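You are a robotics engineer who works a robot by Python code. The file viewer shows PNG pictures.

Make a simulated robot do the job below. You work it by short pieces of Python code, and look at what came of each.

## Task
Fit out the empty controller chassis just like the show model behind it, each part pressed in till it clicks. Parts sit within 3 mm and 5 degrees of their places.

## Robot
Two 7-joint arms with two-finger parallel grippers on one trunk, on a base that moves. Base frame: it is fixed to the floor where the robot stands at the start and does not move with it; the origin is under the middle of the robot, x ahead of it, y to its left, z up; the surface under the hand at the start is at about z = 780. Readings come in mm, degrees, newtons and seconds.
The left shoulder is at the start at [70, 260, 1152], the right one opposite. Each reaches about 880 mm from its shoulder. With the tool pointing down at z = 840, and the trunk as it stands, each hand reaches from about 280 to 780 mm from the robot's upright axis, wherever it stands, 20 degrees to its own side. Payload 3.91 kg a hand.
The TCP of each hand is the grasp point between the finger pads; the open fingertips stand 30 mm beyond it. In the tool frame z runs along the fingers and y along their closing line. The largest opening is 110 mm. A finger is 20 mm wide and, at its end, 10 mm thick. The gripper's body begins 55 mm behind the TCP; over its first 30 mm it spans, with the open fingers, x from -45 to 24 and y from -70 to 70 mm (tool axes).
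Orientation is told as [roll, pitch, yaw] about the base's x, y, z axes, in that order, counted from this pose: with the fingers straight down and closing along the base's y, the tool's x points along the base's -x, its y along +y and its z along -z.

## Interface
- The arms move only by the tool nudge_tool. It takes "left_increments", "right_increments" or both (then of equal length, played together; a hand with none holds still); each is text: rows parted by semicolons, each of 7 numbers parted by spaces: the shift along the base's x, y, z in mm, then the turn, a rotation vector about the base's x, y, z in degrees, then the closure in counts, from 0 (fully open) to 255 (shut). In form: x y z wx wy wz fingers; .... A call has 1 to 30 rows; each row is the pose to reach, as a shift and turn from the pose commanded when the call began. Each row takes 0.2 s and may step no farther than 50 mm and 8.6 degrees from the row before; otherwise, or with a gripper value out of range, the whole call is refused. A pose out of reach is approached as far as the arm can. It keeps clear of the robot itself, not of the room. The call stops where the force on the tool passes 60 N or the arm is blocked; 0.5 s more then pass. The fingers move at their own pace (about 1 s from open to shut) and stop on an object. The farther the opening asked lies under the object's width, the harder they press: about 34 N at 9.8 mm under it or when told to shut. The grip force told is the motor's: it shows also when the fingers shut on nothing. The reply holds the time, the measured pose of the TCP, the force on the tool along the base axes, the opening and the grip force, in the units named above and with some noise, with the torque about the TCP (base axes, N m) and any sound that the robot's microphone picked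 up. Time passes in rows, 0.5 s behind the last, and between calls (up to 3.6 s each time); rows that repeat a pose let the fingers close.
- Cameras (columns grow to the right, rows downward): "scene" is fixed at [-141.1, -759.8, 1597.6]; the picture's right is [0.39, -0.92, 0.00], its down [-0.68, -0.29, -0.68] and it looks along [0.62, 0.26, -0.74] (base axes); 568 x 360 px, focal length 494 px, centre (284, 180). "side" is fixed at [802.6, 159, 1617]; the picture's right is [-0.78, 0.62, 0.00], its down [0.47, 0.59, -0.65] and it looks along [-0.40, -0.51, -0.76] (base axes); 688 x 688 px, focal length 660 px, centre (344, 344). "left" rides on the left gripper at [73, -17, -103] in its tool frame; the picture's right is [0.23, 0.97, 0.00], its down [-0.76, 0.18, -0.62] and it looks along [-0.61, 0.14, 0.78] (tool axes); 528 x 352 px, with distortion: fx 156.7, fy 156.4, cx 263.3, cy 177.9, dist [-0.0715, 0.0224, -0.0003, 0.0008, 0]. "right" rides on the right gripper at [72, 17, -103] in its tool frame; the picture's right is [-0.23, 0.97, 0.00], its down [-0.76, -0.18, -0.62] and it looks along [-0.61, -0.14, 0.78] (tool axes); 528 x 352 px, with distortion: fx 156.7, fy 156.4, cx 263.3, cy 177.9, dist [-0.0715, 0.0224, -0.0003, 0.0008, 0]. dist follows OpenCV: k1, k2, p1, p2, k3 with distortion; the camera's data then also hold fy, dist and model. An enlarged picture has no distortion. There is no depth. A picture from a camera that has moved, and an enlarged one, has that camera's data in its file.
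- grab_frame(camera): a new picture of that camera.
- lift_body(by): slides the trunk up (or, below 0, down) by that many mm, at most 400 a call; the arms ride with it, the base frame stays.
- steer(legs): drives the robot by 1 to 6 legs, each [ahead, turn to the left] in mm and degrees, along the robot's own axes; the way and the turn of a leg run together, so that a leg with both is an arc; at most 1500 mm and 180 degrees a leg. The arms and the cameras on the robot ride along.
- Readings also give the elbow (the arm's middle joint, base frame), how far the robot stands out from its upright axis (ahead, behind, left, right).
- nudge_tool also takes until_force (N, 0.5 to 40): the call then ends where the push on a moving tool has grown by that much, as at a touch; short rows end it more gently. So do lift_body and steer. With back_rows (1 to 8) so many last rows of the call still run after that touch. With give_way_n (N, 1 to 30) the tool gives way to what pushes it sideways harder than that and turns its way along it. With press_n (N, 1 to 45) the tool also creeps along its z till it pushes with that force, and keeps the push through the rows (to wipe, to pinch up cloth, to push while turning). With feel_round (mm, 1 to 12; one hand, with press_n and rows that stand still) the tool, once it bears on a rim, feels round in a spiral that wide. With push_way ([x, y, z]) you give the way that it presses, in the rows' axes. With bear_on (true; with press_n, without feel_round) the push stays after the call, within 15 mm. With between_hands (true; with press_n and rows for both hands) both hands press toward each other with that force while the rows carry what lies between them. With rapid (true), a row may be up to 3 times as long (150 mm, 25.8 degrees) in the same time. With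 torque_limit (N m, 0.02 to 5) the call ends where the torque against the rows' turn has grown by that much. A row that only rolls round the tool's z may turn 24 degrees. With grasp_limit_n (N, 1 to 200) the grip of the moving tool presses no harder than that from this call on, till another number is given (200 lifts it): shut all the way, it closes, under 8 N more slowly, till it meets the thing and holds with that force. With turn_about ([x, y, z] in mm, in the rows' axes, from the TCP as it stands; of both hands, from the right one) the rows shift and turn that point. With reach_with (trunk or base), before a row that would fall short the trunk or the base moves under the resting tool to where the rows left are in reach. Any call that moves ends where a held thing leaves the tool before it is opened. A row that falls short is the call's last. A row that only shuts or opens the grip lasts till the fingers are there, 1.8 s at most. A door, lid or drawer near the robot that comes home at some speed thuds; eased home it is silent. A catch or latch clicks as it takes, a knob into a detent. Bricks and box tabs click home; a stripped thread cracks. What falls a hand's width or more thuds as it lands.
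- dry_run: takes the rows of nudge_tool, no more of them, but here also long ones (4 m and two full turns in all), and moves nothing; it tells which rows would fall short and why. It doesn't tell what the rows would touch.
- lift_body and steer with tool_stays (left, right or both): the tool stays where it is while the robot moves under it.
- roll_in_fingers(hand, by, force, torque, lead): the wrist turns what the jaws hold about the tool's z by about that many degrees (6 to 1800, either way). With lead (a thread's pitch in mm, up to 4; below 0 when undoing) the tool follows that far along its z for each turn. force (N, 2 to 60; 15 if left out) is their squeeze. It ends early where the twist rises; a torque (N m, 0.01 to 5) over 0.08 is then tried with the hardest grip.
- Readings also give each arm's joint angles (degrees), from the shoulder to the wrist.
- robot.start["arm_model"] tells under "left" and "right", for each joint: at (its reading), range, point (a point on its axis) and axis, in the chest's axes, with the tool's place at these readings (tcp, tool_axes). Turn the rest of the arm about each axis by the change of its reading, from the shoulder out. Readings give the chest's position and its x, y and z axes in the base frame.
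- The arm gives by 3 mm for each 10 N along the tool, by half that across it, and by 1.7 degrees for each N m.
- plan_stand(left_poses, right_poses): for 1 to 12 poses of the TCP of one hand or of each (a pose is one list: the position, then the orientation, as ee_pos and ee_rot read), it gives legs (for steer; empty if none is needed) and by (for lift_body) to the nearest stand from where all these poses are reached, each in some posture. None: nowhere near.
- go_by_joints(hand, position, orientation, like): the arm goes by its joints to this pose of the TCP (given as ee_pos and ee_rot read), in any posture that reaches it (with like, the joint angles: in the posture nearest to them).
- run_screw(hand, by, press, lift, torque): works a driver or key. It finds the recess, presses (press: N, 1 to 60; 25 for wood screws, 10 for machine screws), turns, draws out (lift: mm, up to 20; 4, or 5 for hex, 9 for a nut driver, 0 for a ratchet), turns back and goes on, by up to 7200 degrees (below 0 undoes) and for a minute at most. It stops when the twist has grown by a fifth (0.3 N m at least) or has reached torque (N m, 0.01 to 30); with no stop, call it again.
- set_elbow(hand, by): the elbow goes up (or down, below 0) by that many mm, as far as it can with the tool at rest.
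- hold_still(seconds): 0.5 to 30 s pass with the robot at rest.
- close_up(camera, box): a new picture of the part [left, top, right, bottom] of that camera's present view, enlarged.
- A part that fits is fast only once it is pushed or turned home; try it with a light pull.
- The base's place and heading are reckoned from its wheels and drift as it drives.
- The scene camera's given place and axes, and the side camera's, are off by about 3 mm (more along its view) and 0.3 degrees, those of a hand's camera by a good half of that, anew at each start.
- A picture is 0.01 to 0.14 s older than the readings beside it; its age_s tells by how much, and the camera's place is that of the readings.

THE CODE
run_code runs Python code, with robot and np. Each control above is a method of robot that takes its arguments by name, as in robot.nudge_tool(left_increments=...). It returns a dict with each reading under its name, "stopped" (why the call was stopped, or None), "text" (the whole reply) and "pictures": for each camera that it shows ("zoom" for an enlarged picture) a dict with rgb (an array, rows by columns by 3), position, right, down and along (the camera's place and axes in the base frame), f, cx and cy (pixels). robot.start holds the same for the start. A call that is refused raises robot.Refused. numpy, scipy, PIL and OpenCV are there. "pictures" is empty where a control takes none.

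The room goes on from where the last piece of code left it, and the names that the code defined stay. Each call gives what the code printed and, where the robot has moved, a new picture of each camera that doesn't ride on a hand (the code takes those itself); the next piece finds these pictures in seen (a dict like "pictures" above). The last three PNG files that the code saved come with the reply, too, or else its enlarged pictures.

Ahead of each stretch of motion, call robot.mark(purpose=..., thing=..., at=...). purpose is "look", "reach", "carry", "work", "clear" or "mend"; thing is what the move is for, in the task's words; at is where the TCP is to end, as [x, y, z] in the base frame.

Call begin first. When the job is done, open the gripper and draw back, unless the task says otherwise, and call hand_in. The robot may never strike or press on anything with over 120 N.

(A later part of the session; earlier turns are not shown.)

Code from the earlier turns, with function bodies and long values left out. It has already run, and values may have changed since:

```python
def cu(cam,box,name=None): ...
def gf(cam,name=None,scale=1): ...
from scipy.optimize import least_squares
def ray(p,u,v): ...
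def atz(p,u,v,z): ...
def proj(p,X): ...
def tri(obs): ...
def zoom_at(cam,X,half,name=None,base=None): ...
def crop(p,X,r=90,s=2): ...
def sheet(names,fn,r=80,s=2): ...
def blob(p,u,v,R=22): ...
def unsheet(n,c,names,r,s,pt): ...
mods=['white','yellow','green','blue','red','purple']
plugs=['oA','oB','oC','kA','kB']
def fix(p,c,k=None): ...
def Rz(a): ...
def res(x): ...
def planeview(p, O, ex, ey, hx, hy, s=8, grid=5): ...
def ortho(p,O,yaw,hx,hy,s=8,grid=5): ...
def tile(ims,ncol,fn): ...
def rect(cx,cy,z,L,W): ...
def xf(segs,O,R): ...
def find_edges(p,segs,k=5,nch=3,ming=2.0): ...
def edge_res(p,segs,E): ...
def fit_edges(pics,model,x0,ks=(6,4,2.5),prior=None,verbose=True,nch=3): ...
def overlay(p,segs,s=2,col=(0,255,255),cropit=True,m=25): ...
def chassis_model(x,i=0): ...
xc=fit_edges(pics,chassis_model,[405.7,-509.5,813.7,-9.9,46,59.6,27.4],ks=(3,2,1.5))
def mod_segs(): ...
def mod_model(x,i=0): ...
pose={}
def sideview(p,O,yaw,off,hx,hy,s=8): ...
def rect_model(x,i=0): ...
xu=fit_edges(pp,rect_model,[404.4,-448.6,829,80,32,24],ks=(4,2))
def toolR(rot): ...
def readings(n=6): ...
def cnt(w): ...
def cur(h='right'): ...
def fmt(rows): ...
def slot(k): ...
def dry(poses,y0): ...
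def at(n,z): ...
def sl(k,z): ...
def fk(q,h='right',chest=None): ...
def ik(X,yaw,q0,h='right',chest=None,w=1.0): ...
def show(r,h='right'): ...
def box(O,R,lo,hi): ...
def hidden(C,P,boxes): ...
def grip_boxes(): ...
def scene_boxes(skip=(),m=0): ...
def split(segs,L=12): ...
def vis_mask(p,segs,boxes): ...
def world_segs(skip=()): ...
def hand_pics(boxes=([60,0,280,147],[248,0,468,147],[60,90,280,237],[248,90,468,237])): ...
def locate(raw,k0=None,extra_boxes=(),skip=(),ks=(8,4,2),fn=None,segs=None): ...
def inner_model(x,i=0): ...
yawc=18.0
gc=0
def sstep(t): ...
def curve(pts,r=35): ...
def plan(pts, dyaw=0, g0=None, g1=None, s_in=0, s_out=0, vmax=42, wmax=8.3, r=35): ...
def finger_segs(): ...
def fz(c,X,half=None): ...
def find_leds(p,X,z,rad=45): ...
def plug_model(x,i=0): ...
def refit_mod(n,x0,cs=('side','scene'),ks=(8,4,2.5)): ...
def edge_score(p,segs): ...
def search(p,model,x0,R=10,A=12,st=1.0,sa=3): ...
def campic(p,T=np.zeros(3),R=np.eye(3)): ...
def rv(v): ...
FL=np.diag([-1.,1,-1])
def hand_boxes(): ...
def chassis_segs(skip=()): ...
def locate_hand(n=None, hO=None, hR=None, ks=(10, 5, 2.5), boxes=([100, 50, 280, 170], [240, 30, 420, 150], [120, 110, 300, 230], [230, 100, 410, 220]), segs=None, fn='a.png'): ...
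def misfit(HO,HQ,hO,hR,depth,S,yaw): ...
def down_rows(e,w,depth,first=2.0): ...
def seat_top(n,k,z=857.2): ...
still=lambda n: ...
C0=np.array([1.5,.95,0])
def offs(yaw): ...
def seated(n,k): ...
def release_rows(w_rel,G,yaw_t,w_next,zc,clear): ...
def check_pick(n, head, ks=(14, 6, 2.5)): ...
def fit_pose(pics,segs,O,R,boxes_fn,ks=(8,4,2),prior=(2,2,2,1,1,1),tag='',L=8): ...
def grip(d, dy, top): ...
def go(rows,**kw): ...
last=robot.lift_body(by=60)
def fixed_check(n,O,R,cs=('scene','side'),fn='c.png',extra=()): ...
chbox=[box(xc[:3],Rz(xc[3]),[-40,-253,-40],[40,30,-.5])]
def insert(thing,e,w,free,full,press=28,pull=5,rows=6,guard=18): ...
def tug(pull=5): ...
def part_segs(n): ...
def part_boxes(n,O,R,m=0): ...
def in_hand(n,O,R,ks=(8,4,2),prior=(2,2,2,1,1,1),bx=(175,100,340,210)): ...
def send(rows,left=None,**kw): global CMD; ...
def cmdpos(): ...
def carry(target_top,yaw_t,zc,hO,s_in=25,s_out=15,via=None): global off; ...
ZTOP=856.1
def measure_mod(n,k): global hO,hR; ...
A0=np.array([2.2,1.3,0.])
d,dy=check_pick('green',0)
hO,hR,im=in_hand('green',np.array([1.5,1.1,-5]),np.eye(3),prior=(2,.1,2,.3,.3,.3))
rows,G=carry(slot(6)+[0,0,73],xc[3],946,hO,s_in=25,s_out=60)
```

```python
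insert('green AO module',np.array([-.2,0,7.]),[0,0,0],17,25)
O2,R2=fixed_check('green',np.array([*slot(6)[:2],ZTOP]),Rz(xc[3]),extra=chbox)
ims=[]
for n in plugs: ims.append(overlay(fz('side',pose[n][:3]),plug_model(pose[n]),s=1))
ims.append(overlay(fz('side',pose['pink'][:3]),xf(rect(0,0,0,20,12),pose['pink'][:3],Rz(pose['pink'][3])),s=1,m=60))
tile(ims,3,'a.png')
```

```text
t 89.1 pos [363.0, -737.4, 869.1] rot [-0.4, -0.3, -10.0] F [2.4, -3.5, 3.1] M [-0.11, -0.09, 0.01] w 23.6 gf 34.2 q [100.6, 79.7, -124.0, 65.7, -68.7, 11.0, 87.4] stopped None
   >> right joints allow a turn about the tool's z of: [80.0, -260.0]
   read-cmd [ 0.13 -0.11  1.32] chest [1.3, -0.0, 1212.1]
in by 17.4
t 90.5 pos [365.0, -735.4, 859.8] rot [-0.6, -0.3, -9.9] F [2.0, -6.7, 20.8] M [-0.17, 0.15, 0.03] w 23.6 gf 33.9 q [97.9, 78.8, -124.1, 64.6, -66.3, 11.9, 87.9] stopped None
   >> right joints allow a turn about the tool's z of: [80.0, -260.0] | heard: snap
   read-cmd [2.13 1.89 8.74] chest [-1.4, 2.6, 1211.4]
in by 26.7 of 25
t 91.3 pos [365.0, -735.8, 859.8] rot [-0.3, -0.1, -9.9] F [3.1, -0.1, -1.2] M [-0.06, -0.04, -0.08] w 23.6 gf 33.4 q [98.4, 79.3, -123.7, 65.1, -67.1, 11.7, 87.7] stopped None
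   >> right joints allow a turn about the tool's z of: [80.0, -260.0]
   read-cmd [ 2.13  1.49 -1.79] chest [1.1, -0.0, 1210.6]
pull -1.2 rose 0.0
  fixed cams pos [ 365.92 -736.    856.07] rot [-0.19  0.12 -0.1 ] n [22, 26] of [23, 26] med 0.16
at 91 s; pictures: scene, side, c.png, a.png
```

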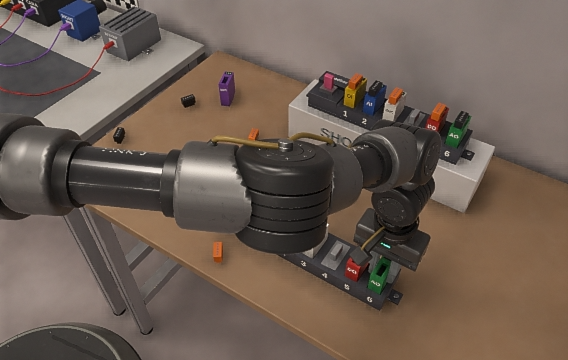

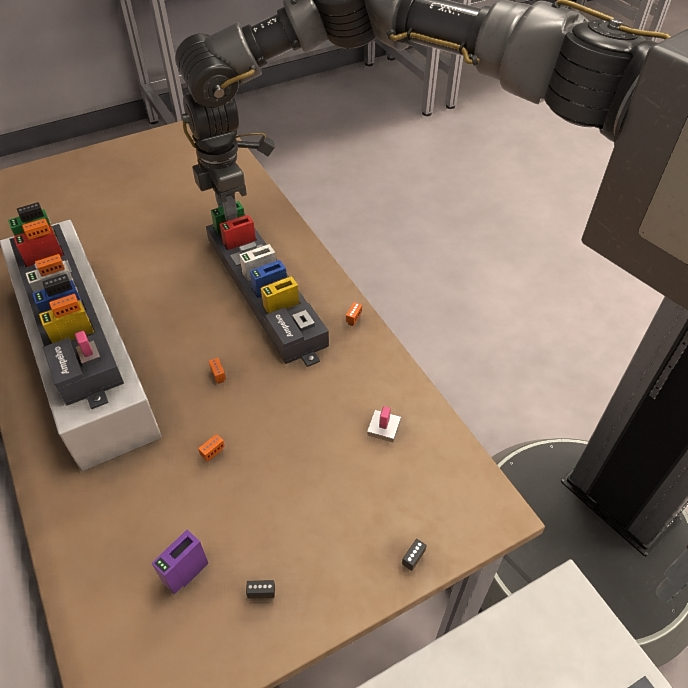

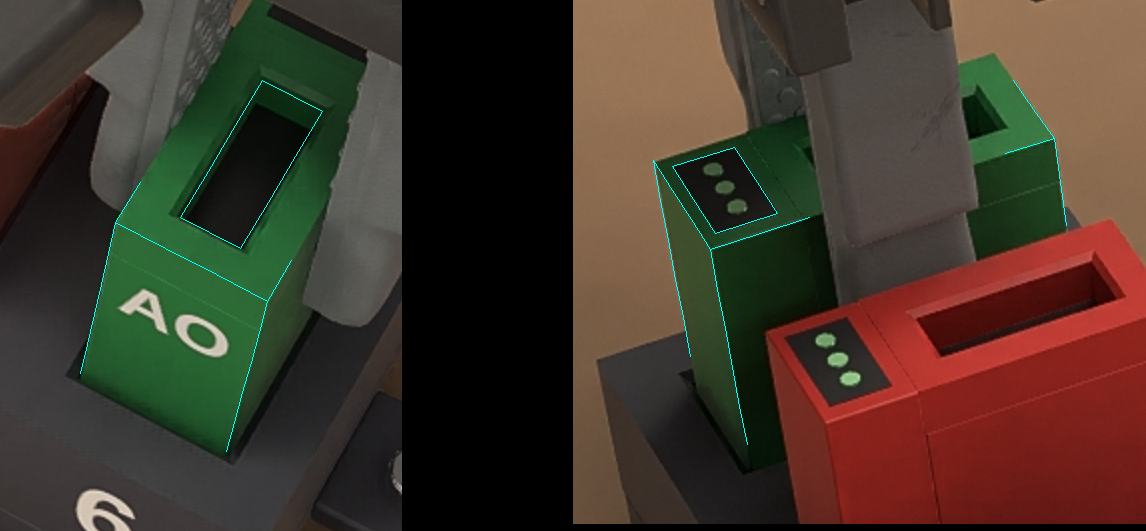

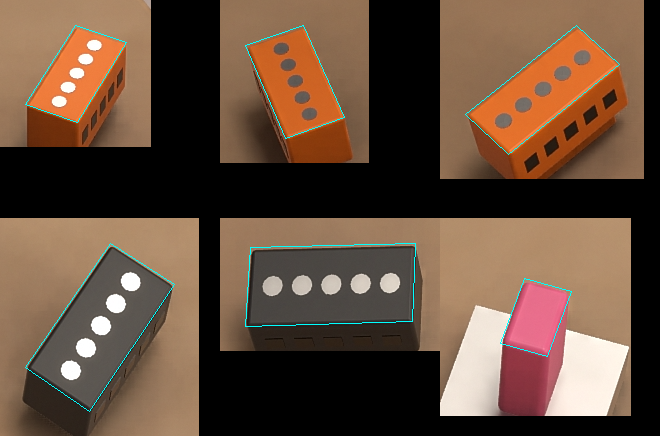

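```python
z1=cur()[0][2]
send(np.array([[0,0,1.6,0,0,0,gc]]))
assert last['right_ft_force'][2]<-2.5 and cur()[0][2]-z1<1.2
seated('green',6)
def sock(n): return pose[n][:3]+Rz(pose[n][3])@[-7.4,0,0]
A0=np.array([1.8,1.0,0.])
G=np.array(at('oB',846))-A0
rows=release_rows(32,G,pose['oB'][3],36,918,36)
robot.mark(purpose='reach',thing='orange plug',at=[*G[:2].tolist(),822])
go(rows)
d,dy=check_pick('oB',0)
```

```text
t 91.7 pos [364.4, -737.3, 859.4] rot [-0.2, -0.1, -9.9] F [2.2, 0.4, -5.3] M [-0.04, -0.1, -0.03] w 23.6 gf 34.4 q [98.4, 79.3, -123.6, 65.2, -67.2, 11.6, 87.7] stopped None
   >> right joints allow a turn about the tool's z of: [80.0, -260.0]
   read-cmd [ 1.53 -0.01 -3.79] chest [1.5, -2.1, 1210.5]
t 96.9 pos [556.7, -467.2, 845.7] rot [0.2, -0.2, 76.7] F [1.1, -0.1, 1.2] M [-0.01, 0.0, 0.02] w 34.6 gf 0.1 q [94.3, 46.5, -122.9, 75.1, -61.9, 10.5, 43.6] stopped None
   >> right joints allow a turn about the tool's z of: [140.0, -220.0]
   read-cmd [-0.95  2.73 -0.3 ] chest [-0.6, 0.4, 1210.0]
  in hand pos [  0.27   0.66 -38.54] rot [-0.02 -0.07 -0.7 ] n [24] of [24] med 0.41
  part from fingers [ -0.1   -1.1  -38.55] yaw -0.8
at 97 s; pictures: scene, side, a.png
```

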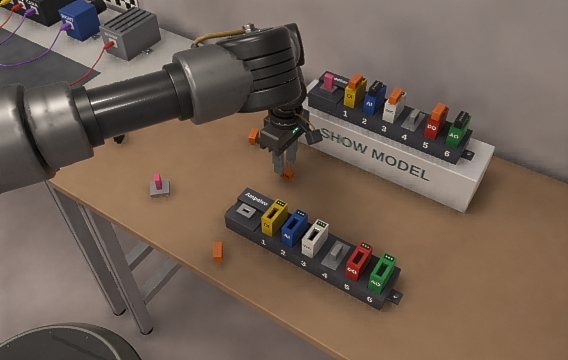

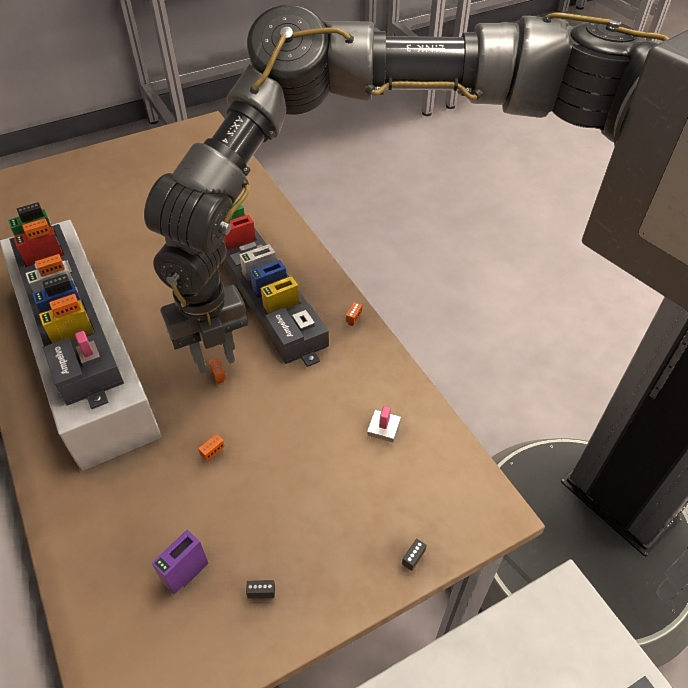

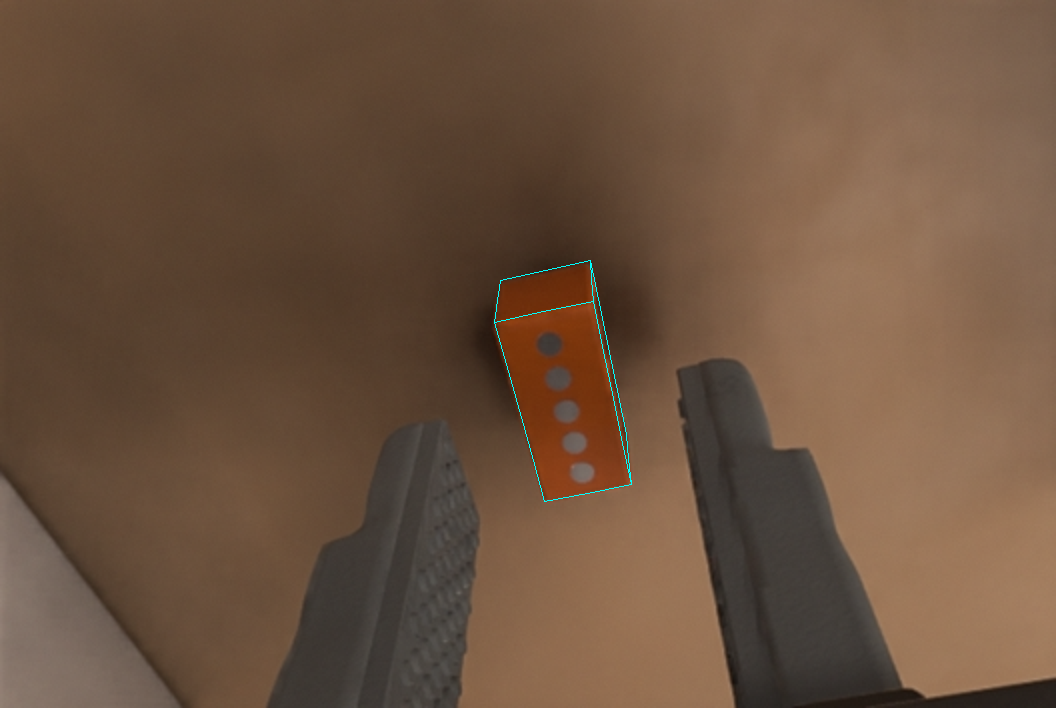

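```python
DOT=np.array([[x,0,.33] for x in (-12,-6,0,6,12)])
def plug_dots(pics,O,R,prior=(3,3,3,.2,.2,1),boxes=(),tag='dots'):
    obs=[]
    for p in pics:
        P=O+DOT@R.T; uv=proj(p,P); hid=hidden(p['position'],P,boxes) if boxes else np.zeros(5,bool)
        for i in range(5):
            if hid[i]: continue
            q=proj(p,[P[i],P[i]+R[:,0]*2,P[i]+R[:,1]*2]); a,b=q[1]-q[0],q[2]-q[0]; ar=np.pi*abs(a[0]*b[1]-a[1]*b[0])
            try: u,v,A=blob(p,*uv[i])
            except Exception: continue
            if .75<A/ar<1.5: obs.append((p,i,np.array([u,v])))
    def f(x):
        P=O+x[:3]+DOT@(rv(x[3:])@R).T
        return np.r_[np.ravel([(proj(p,P[i])[0]-m)/.2 for p,i,m in obs]),x/prior]
    s=least_squares(f,np.zeros(6)); x=s.x
    print(' ',tag,O+x[:3],x[3:],'n',len(obs),'rms',round(float(np.sqrt(np.mean(s.fun[:-6]**2))*.2),2) if obs else None)
    return O+x[:3],rv(x[3:])@R
def plug_in_hand(n,O,R,prior=(3,3,3,.2,.2,1),fn='b.png',ks=(8,4,2)):
    p=campic(cu('right',[195,115,305,188]),R=FL)
    O=np.array(O,float)
    O1,R1,V=fit_pose([p],part_segs(n),O,R,lambda O,R: hand_boxes()+part_boxes(n,O,R,-.5),(16,)+tuple(ks),(prior[0],prior[1],.3,.1,.1,.3),'edges')
    if prior[1]<.5: O1[1]=O[1]
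    O,R=plug_dots([p],O1,R,prior)
    overlay(p,xf(rect(0,0,0,34,16)+[(d-[0,2,0],d+[0,2,0]) for d in DOT],O,R),s=2,cropit=False).save(fn)
    return O,R
def pick_plug(n):
    T,r=cur(); Q=toolR(r)@FL; O=(pose[n][:3]-T-offs(yawc))@Q
    O,R=plug_in_hand(n,O,Q.T@Rz(pose[n][3]),prior=(3,3,1,.2,.2,1),fn='a.png')
    d=Q@(O-C0); dy=np.degrees(np.arctan2(R[1,0],R[0,0])); dy=(dy+90)%180-90
    print('  part from fingers',d,'yaw',round(dy,2)); return d,dy
def sock_segs():
    s=[]
    for n in mods[:5]:
        s+=xf(rect(0,0,0,56,24)+rect(21,0,.2,10,18)+([] if n in plugged else rect(-7.4,0,0,30.4,12.4)),pose[n][:3],Rz(pose[n][3]))
    return split(s,8)+split(rect_model(xu))+split(xf([(np.array([40,23,0.]),np.array([40,-253,0.])),(np.array([-40,23,0.]),np.array([-40,-253,0.])),(np.array([-40,-253,0.]),np.array([40,-253,0.]))],xc[:3],Rz(xc[3])),20)
plugged=set()
def measure_plug(n,m):
    global hO,hR
    hO,hR=plug_in_hand(n,[hO[0],1.05,hO[2]],hR,prior=(3,.15,2,.3,.5,.5))
    HO,HQ=locate_hand(n,hO,hR,ks=(12,8,5,3,2),segs=sock_segs(),boxes=([130,70,290,177],[230,60,390,167],[130,120,290,227],[230,110,390,217]))
    yaw=xc[3]+180*round((yawc-xc[3])/180)
    e,w=misfit(HO,HQ,hO,hR,25.4,sock(m),yaw)
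    O=HO+HQ@hO; R=HQ@hR
    O2,R2=fixed_check(n,O,R)
    e2,w2=misfit(O2,R2,np.zeros(3),np.eye(3),25.4,sock(m),yaw)
    return e,w,e2,w2
# seated modules as the fixed cameras see them now
for n in ['yellow','blue','white','red','green']:
    print(n,pose[n]); x,pp=refit_mod(n,pose[n],cs=('scene',) if n in('red','green') else ('scene','side'),ks=(3,2))
    if np.linalg.norm(x[:2]-pose[n][:2])<1.2: pose[n]=x
d,dy=pick_plug('oB')
grip(d*[.7,.7,1],dy*.6,-15.5)
assert 14<last['right_width']<17
hO,hR=plug_in_hand('oB',[1.5,1.05,-15.5],np.eye(3),prior=(3,.15,2,.3,.3,.5))
rows,G=carry(sock('red')+[0,0,25.4+6],xc[3],922,hO,s_in=20,s_out=30)
robot.mark(purpose='carry',thing='orange plug',at=G.tolist())
go(rows)
e,w,e2,w2=measure_plug('oB','red')
```

```text
yellow [ 405.95 -509.63  856.3    -9.97]
  fit [ 406.58 -509.92  856.2    -9.37] +- [0.04 0.09 0.05 0.31] n [22, 23] med 0.34
blue [ 397.98 -554.94  856.1    -9.97]
  fit [ 398.44 -555.3   856.15   -9.75] +- [0.05 0.07 0.05 0.24] n [22, 22] med 0.34
white [ 390.01 -600.24  856.1    -9.97]
  fit [ 390.03 -599.92  856.22  -10.13] +- [0.04 0.05 0.05 0.16] n [20, 22] med 0.21
red [ 374.08 -690.85  856.3    -9.97]
  fit [ 373.87 -690.65  856.3   -10.01] +- [0.06 0.05 0.05 0.18] n [22] med 0.14
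green [ 366.11 -736.15  856.1    -9.97]
  fit [ 366.05 -735.99  856.1    -9.93] +- [0.06 0.05 0.05 0.17] n [22] med 0.13
  edges pos [  0.62   0.55 -39.19] rot [-0.   -0.06 -0.27] n [24] of [24] med 0.44
  dots [  0.9    0.36 -39.44] [ 0.    0.02 -0.16] n 5 rms 0.07
  part from fingers [  0.33  -0.55 -39.45] yaw -0.26
t 98.2 pos [557.5, -469.0, 820.6] rot [0.0, -0.1, 76.4] F [0.2, -0.2, 0.1] M [-0.02, -0.01, 0.02] w 14.5 gf 34.8 q [91.1, 45.8, -122.6, 73.0, -59.6, 9.7, 43.3] stopped None
   >> right joints allow a turn about the tool's z of: [140.0, -220.0]
   read-cmd [-0.38  1.32 -1.45] chest [-0.6, 0.2, 1210.0]
  edges pos [  1.83   0.89 -15.4 ] rot [-0.01 -0.03  0.26] n [13] of [13] med 0.17
  dots [  2.38   0.95 -15.56] [0.   0.09 0.09] n 5 rms 0.12
t 101.5 pos [368.3, -689.2, 901.3] rot [0.1, 0.1, -10.0] F [0.2, -0.6, 0.3] M [-0.02, -0.03, 0.0] w 14.5 gf 34.0 q [100.8, 83.2, -113.4, 78.5, -77.9, 3.8, 95.4] stopped None
   >> right joints allow a turn about the tool's z of: [70.0, -270.0]
   read-cmd [ 4.39  1.01 -1.96] chest [1.2, 0.7, 1214.9]
  edges pos [  1.83   0.97 -15.24] rot [ 0.01 -0.03 -0.13] n [12] of [13] med 0.24
  dots [  2.18   0.98 -15.2 ] [ 0.    0.12 -0.06] n 5 rms 0.08
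  hand: seen-reported [-2.26 -0.35  0.22] rot [ 0.1  -0.19  0.09] +- [0.05 0.07 0.06 0.05 0.05 0.03] n [34, 64, 31, 48] med 0.15
  foot minus hole [1.76 0.57 4.63] turn [0.26 0.09 0.09]
  fixed cams pos [ 368.7  -688.97  886.45] rot [ 0.06  0.52 -0.21] n [8, 8] of [8, 8] med 0.23
  foot minus hole [1.85 0.53 4.76] turn [ 0.32  0.61 -0.12]
at 101 s; pictures: scene, side, b.png, a.png, c.png
```

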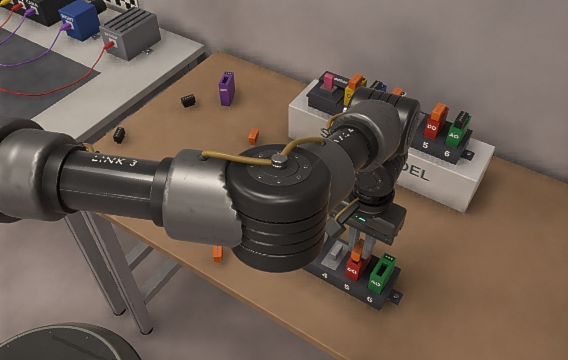

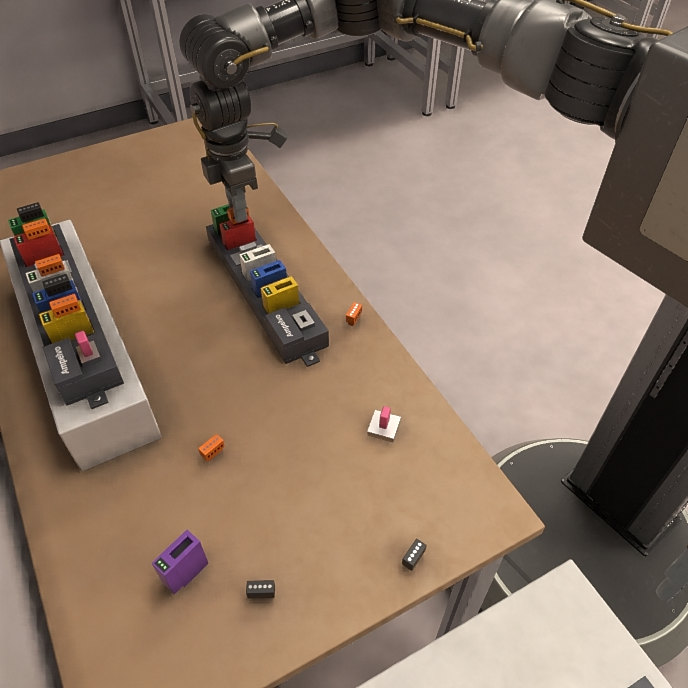

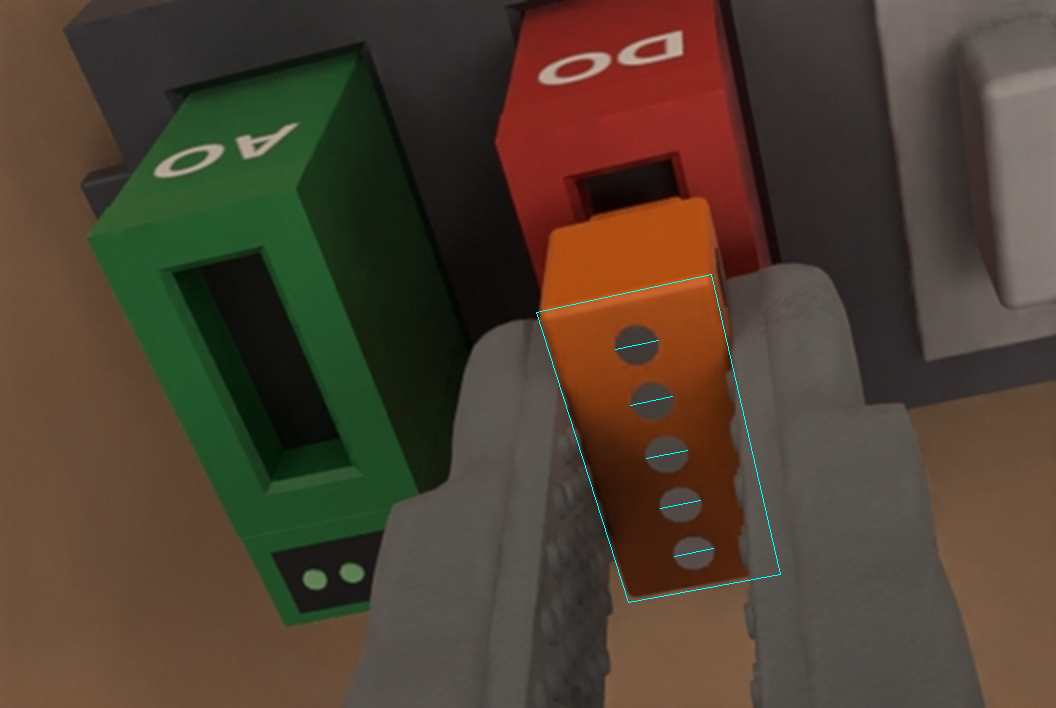

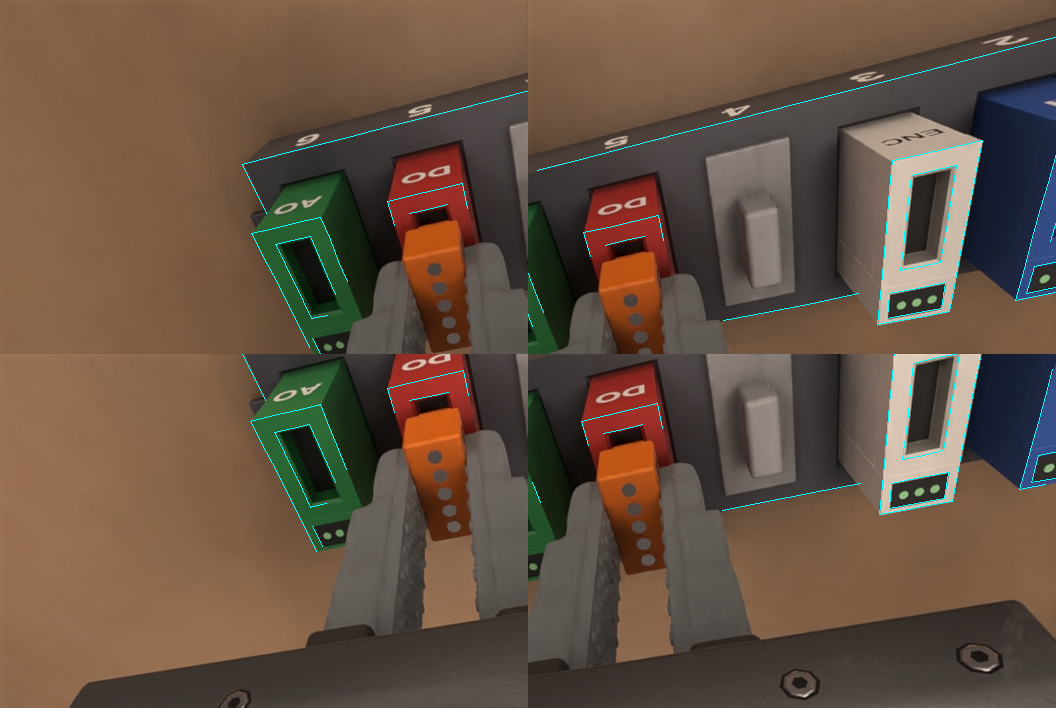

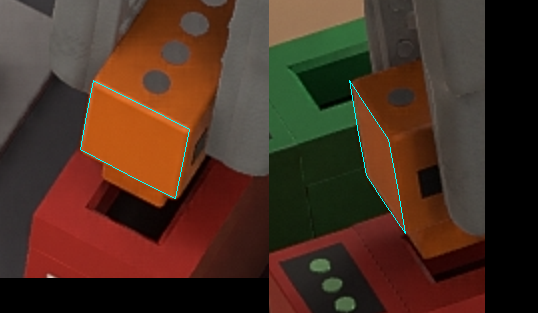

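```python
def down_rows(e,w,depth,first=2.0):
    zs=[first/2,first]+list(np.arange(first+3,depth-1,4.9))+[depth]
    rows=[[-e[0],-e[1],-z,-w[0],-w[1],-w[2],gc] for z in zs]
    rows[0][0]*=.8; rows[0][1]*=.8
    return np.array(rows)
def plug_seat(n,m):
    O=sock(m)+[0,0,18]; yaw=xc[3]
    O2,R2=fixed_check(n,O,Rz(yaw)); print('  top over module',round(O2[2]-pose[m][2],2)); return O2
insert('orange plug',np.array([1.3,.5,5.6]),[0,0,0],3,7.4,press=20,pull=5,guard=14)
O2=plug_seat('oB','red')
```

```text
t 102.7 pos [364.1, -689.7, 893.1] rot [0.0, -0.2, -10.1] F [1.7, -0.7, 1.5] M [-0.07, -0.08, -0.01] w 14.5 gf 34.4 q [99.7, 83.5, -113.7, 79.0, -76.2, 3.7, 95.7] stopped None
   >> right joints allow a turn about the tool's z of: [70.0, -270.0]
   read-cmd [ 1.49  1.01 -1.56] chest [1.1, 0.6, 1214.9]
in by 2.6
t 104.1 pos [364.5, -689.6, 888.1] rot [-0.4, -0.3, -10.2] F [1.1, -5.3, 19.4] M [-0.18, -0.02, 0.02] w 14.5 gf 34.1 q [98.4, 83.2, -113.8, 78.6, -74.8, 3.6, 95.8] stopped None
   >> right joints allow a turn about the tool's z of: [70.0, -270.0] | heard: snap
   read-cmd [1.89 1.11 8.15] chest [-1.7, 1.5, 1214.3]
in by 7.6 of 7.4
t 105.0 pos [365.7, -691.0, 888.4] rot [0.0, -0.2, -10.0] F [3.4, -0.8, -2.3] M [-0.1, -0.16, -0.01] w 14.5 gf 34.4 q [98.7, 83.5, -113.4, 79.0, -75.5, 3.7, 95.7] stopped None
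   >> right joints allow a turn about the tool's z of: [70.0, -270.0]
   read-cmd [ 3.09 -0.29 -1.51] chest [1.2, -0.9, 1213.5]
pull -2.3 rose 0.3
  fixed cams pos [ 366.76 -689.4   874.5 ] rot [ 0.02  0.36 -0.3 ] n [8, 8] of [8, 8] med 0.28
  top over module 18.2
at 105 s; pictures: scene, side, c.png
```

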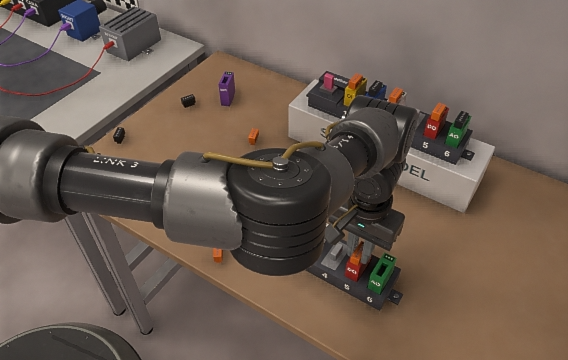

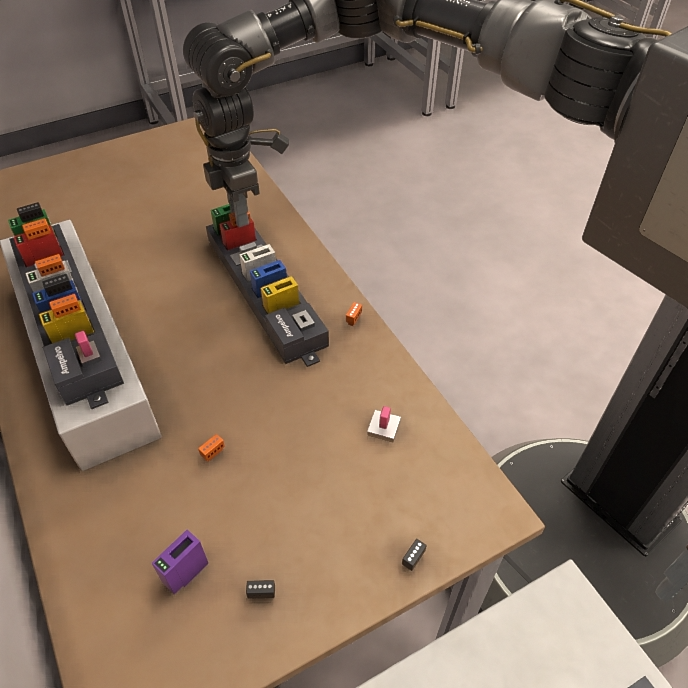

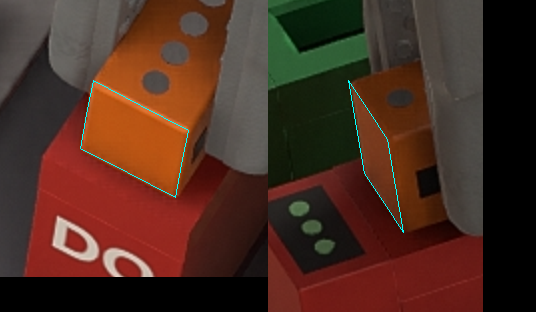

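```python
def plug_done(n,m): pose[n]=np.array([*(sock(m)+[0,0,18]),xc[3]]); plugged.add(m)
plug_done('oB','red')
A0=np.array([2.3,1.4,0.])
pose['oC'][3]=8.43
G=np.array(at('oC',846))-A0
rows=release_rows(26,G,pose['oC'][3],36,930,22)
robot.mark(purpose='reach',thing='orange plug',at=[*G[:2].tolist(),822])
go(rows)
d,dy=pick_plug('oC')
```

```text
t 109.8 pos [638.5, -352.6, 847.4] rot [0.1, 0.0, 8.3] F [-0.4, 0.5, -0.2] M [-0.04, 0.0, 0.01] w 34.8 gf 0.1 q [90.0, 26.5, -119.5, 56.5, -64.7, 15.9, 115.3] stopped None
   >> right joints allow a turn about the tool's z of: [70.0, -300.0]
   read-cmd [0.81 1.03 1.4 ] chest [0.3, -0.5, 1213.5]
  edges pos [  1.62   0.1  -41.32] rot [-0.02 -0.04 -0.29] n [20] of [24] med 0.31
  dots [  2.09   0.04 -42.25] [-0.    0.05 -0.15] n 5 rms 0.06
  part from fingers [  0.71  -0.75 -42.25] yaw -0.02
at 110 s; pictures: scene, side, a.png
```

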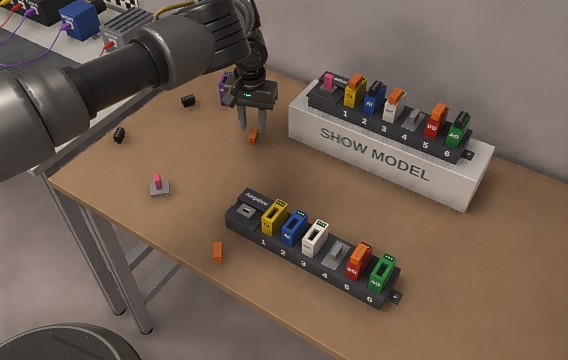

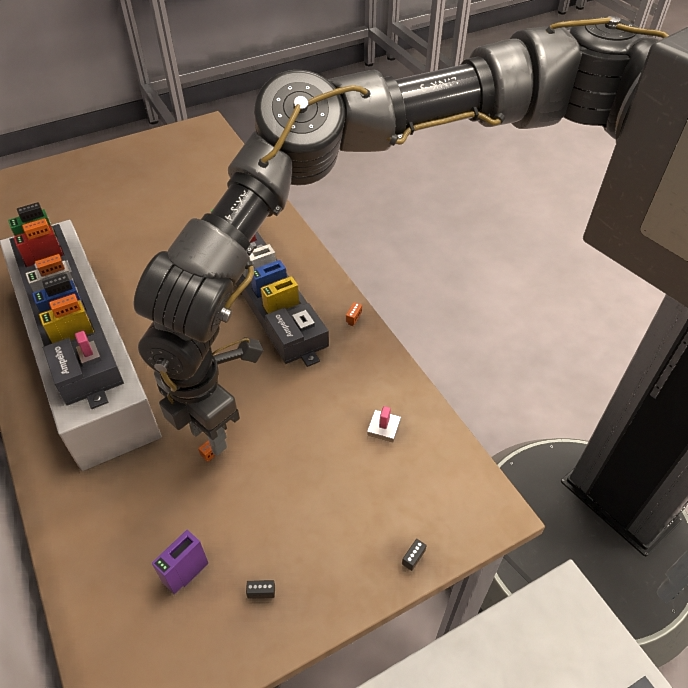

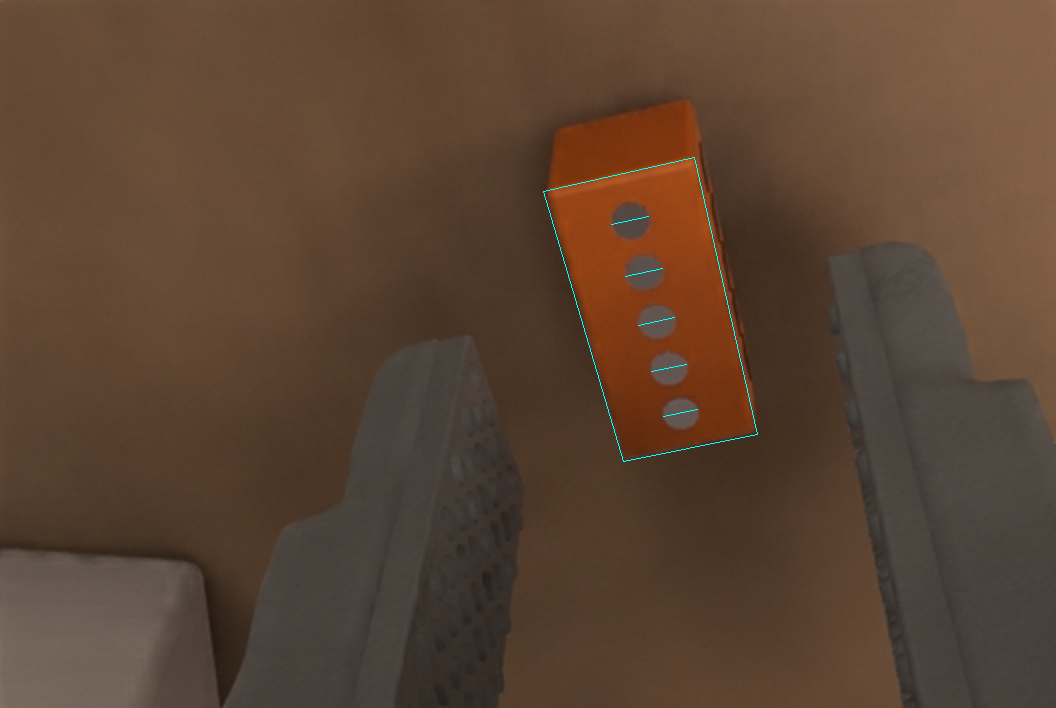

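```python
grip(d*[.7,.7,1]+[0,0,.7],dy*.6,-15.5)
assert 14<last['right_width']<17
hO,hR=plug_in_hand('oC',[1.5,1.05,-15.5],np.eye(3),prior=(3,.15,2,.3,.3,.5))
rows,G=carry(sock('white')+[0,0,25.4+6],xc[3],922,hO,s_in=20,s_out=30)
robot.mark(purpose='carry',thing='orange plug',at=G.tolist())
go(rows)
e,w,e2,w2=measure_plug('oC','white')
```

```text
t 111.2 pos [638.6, -354.4, 822.8] rot [0.2, 0.0, 8.3] F [0.1, 0.9, 0.3] M [-0.02, 0.01, 0.03] w 14.9 gf 33.8 q [87.1, 25.4, -119.7, 53.5, -62.8, 15.8, 114.2] stopped None
   >> right joints allow a turn about the tool's z of: [70.0, -300.0]
   read-cmd [ 0.41 -0.24  2.85] chest [0.2, -0.5, 1213.5]
  edges pos [  1.82   1.12 -15.66] rot [ 0.02 -0.04 -0.04] n [12] of [13] med 0.3
  dots [  2.38   0.89 -16.69] [0.   0.16 0.15] n 5 rms 0.07
t 114.2 pos [379.4, -601.0, 905.8] rot [0.1, 0.1, -9.9] F [0.7, 0.8, -0.4] M [0.02, 0.0, -0.03] w 14.9 gf 34.2 q [104.6, 81.8, -116.4, 97.7, -77.8, 0.6, 115.3] stopped None
   >> right joints allow a turn about the tool's z of: [50.0, -290.0]
   read-cmd [-0.19 -1.19  1.49] chest [0.7, -0.8, 1213.8]
  edges pos [  1.84   1.13 -16.4 ] rot [-0.   -0.01 -0.11] n [13] of [13] med 0.31
  dots [  2.23   0.93 -16.45] [ 0.    0.29 -0.19] n 5 rms 0.1
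  hand: seen-reported [-0.99  0.86  0.42] rot [ 0.06 -0.44  0.25] +- [0.06 0.05 0.04 0.03 0.06 0.02] n [43, 90, 66, 76] med 0.27
  foot minus hole [-1.92 -0.81  8.17] turn [0.25 0.08 0.29]
  fixed cams pos [ 381.28 -599.86  889.05] rot [-0.01  0.23 -0.43] n [2, 8] of [8, 8] med 0.15
  foot minus hole [-1.61 -1.13  7.44] turn [ 0.24  0.32 -0.13]
at 114 s; pictures: scene, side, b.png, a.png, c.png
```

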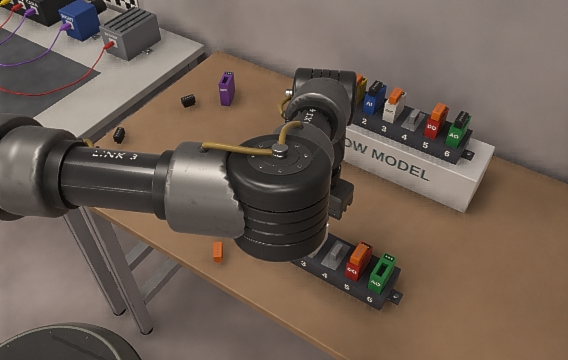

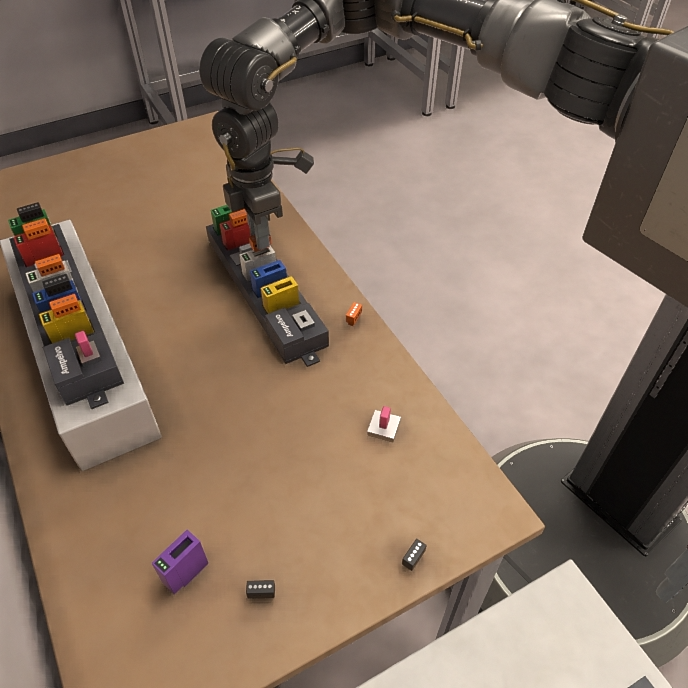

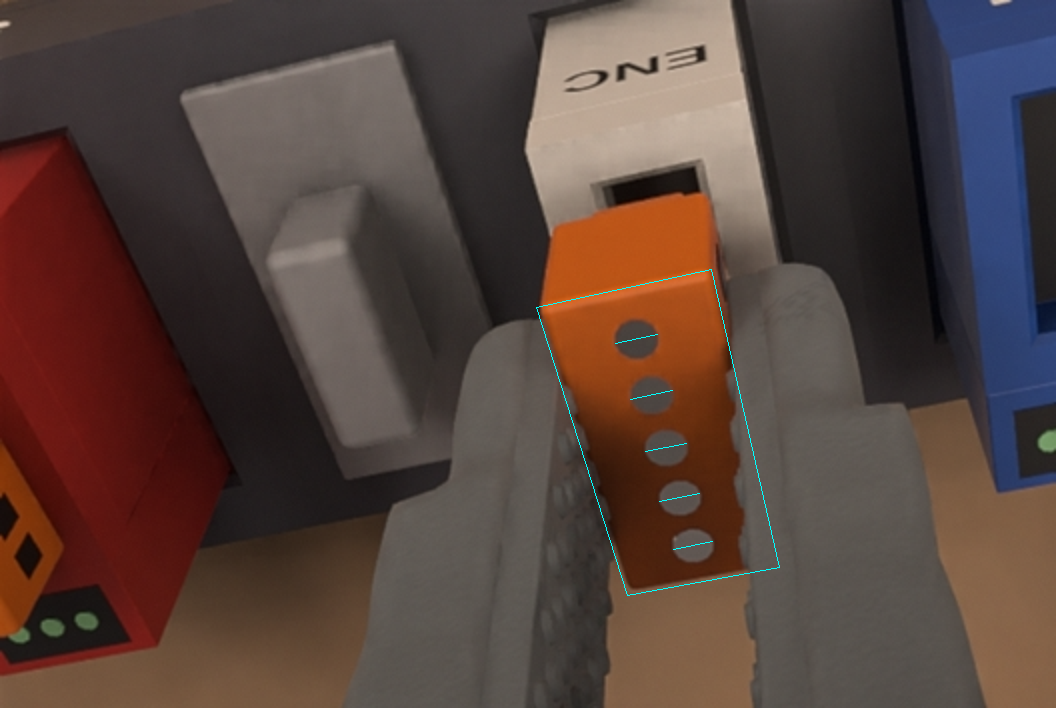

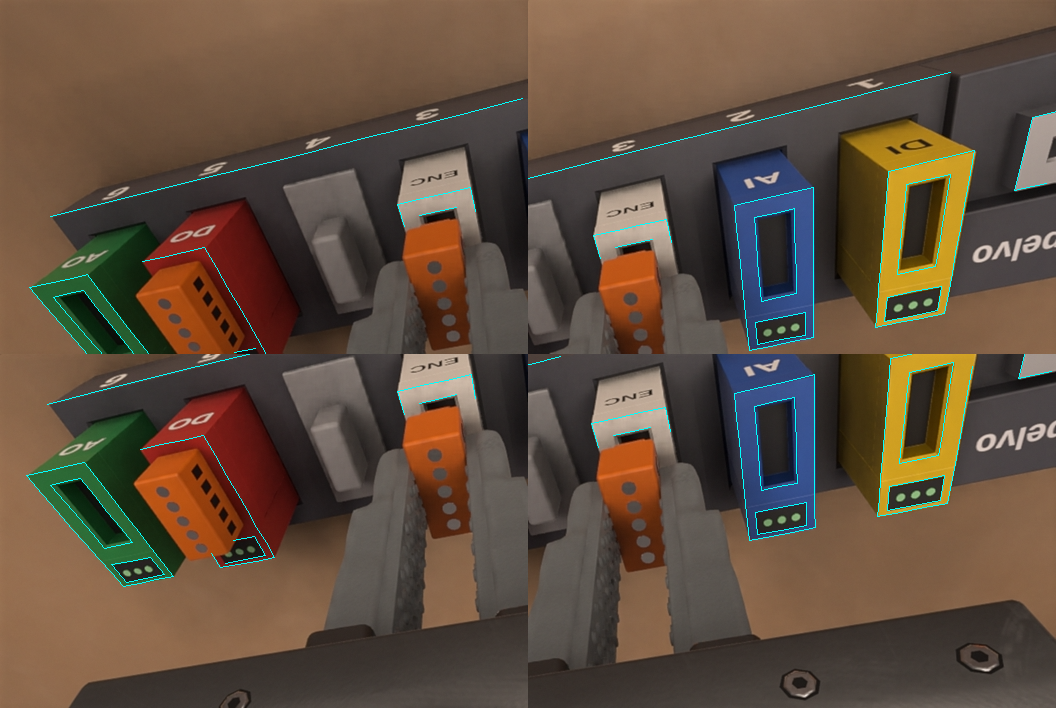

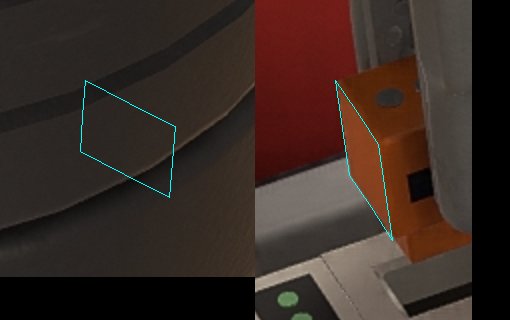

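```python
insert('orange plug',np.array([-1.6,-.8,7.6]),[0,0,0],3,7.4,press=20,pull=6,guard=14)
O2=plug_seat('oC','white')
```

```text
t 115.5 pos [381.5, -598.5, 896.0] rot [-0.1, -0.3, -9.8] F [-0.2, -2.9, 4.6] M [-0.08, -0.03, -0.01] w 14.9 gf 33.8 q [103.0, 81.3, -116.7, 97.6, -75.8, -0.1, 115.7] stopped None
   >> right joints allow a turn about the tool's z of: [50.0, -290.0]
   read-cmd [0.31 0.51 2.29] chest [0.3, -0.5, 1214.9]
in by 2.2
t 116.8 pos [381.0, -598.6, 890.3] rot [-0.3, 0.0, -9.8] F [-3.1, -3.9, 19.4] M [-0.19, 0.17, -0.02] w 14.9 gf 33.9 q [101.7, 80.7, -117.0, 96.9, -74.7, -0.3, 115.6] stopped None
   >> right joints allow a turn about the tool's z of: [50.0, -290.0] | heard: snap
   read-cmd [-0.19  0.41  8.15] chest [-1.8, 1.4, 1215.0]
in by 7.9 of 7.4
t 117.7 pos [381.3, -599.9, 890.5] rot [-0.1, 0.2, -9.8] F [-2.6, -2.4, -6.9] M [-0.11, 0.12, 0.02] w 14.9 gf 34.4 q [101.9, 81.0, -116.6, 97.1, -75.3, 0.0, 115.6] stopped None
   >> right joints allow a turn about the tool's z of: [50.0, -290.0]
   read-cmd [ 0.11 -0.89 -2.02] chest [0.3, -1.3, 1214.8]
pull -6.9 rose 0.2
  fixed cams pos [ 383.11 -598.62  873.79] rot [ 0.01 -0.02 -0.3 ] n [0, 6] of [8, 6] med 0.15
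  top over module 17.57
at 118 s; pictures: scene, side, c.png
```

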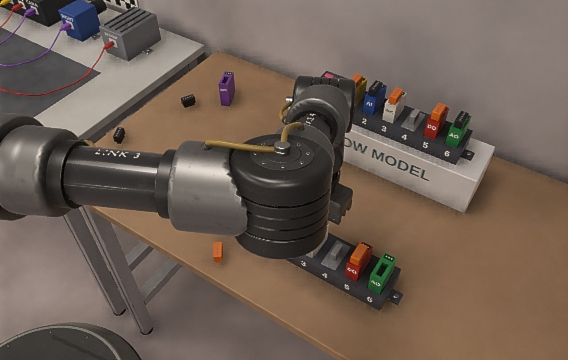

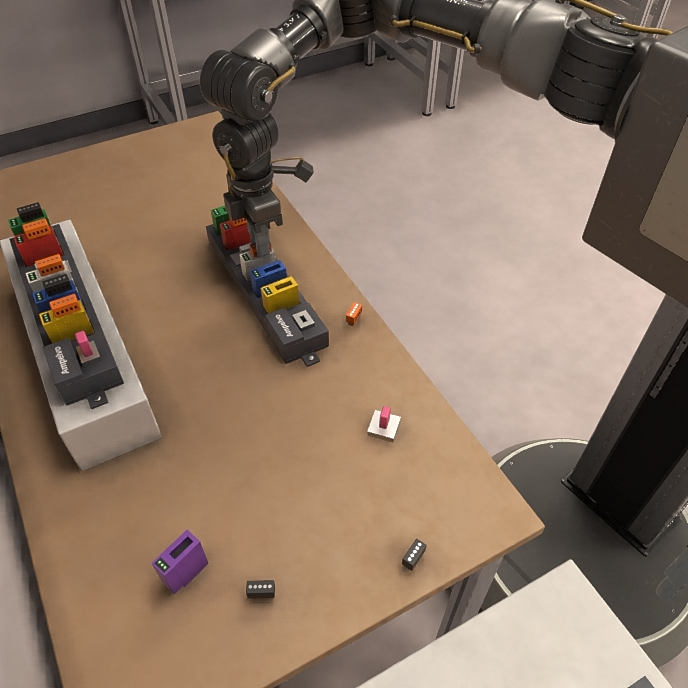

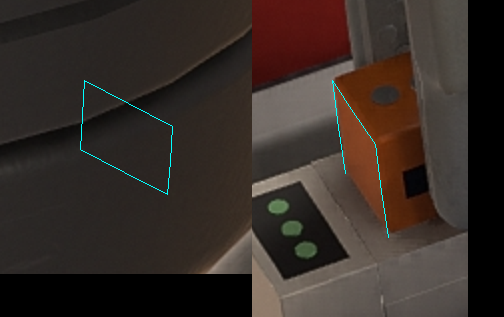

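```python
plug_done('oC','white')
A0=np.array([1.8,1.0,0.5])
G=np.array(at('kA',846))-A0
rows=release_rows(26,G,pose['kA'][3],36,928,22)
robot.mark(purpose='reach',thing='black plug',at=[*G[:2].tolist(),822])
go(rows)
d,dy=pick_plug('kA')
```

```text
t 123.1 pos [517.0, -55.0, 846.1] rot [0.2, -0.2, 15.5] F [0.0, 0.7, -0.4] M [-0.01, 0.03, 0.02] w 35.1 gf 0.2 q [90.3, 4.2, -114.2, 85.5, -65.7, 2.1, 156.2] stopped None
   >> right joints allow a turn about the tool's z of: [20.0, -340.0]
   read-cmd [-0.57 -0.58  0.6 ] chest [-0.5, -0.6, 1217.4]
  edges pos [  2.75   0.58 -40.26] rot [-0.03  0.05 -0.18] n [24] of [24] med 0.32
  dots [  2.89   0.46 -40.77] [-0.    0.02 -0.02] n 5 rms 0.07
  part from fingers [  1.57   0.07 -40.76] yaw 0.19
at 123 s; pictures: scene, side, a.png
```

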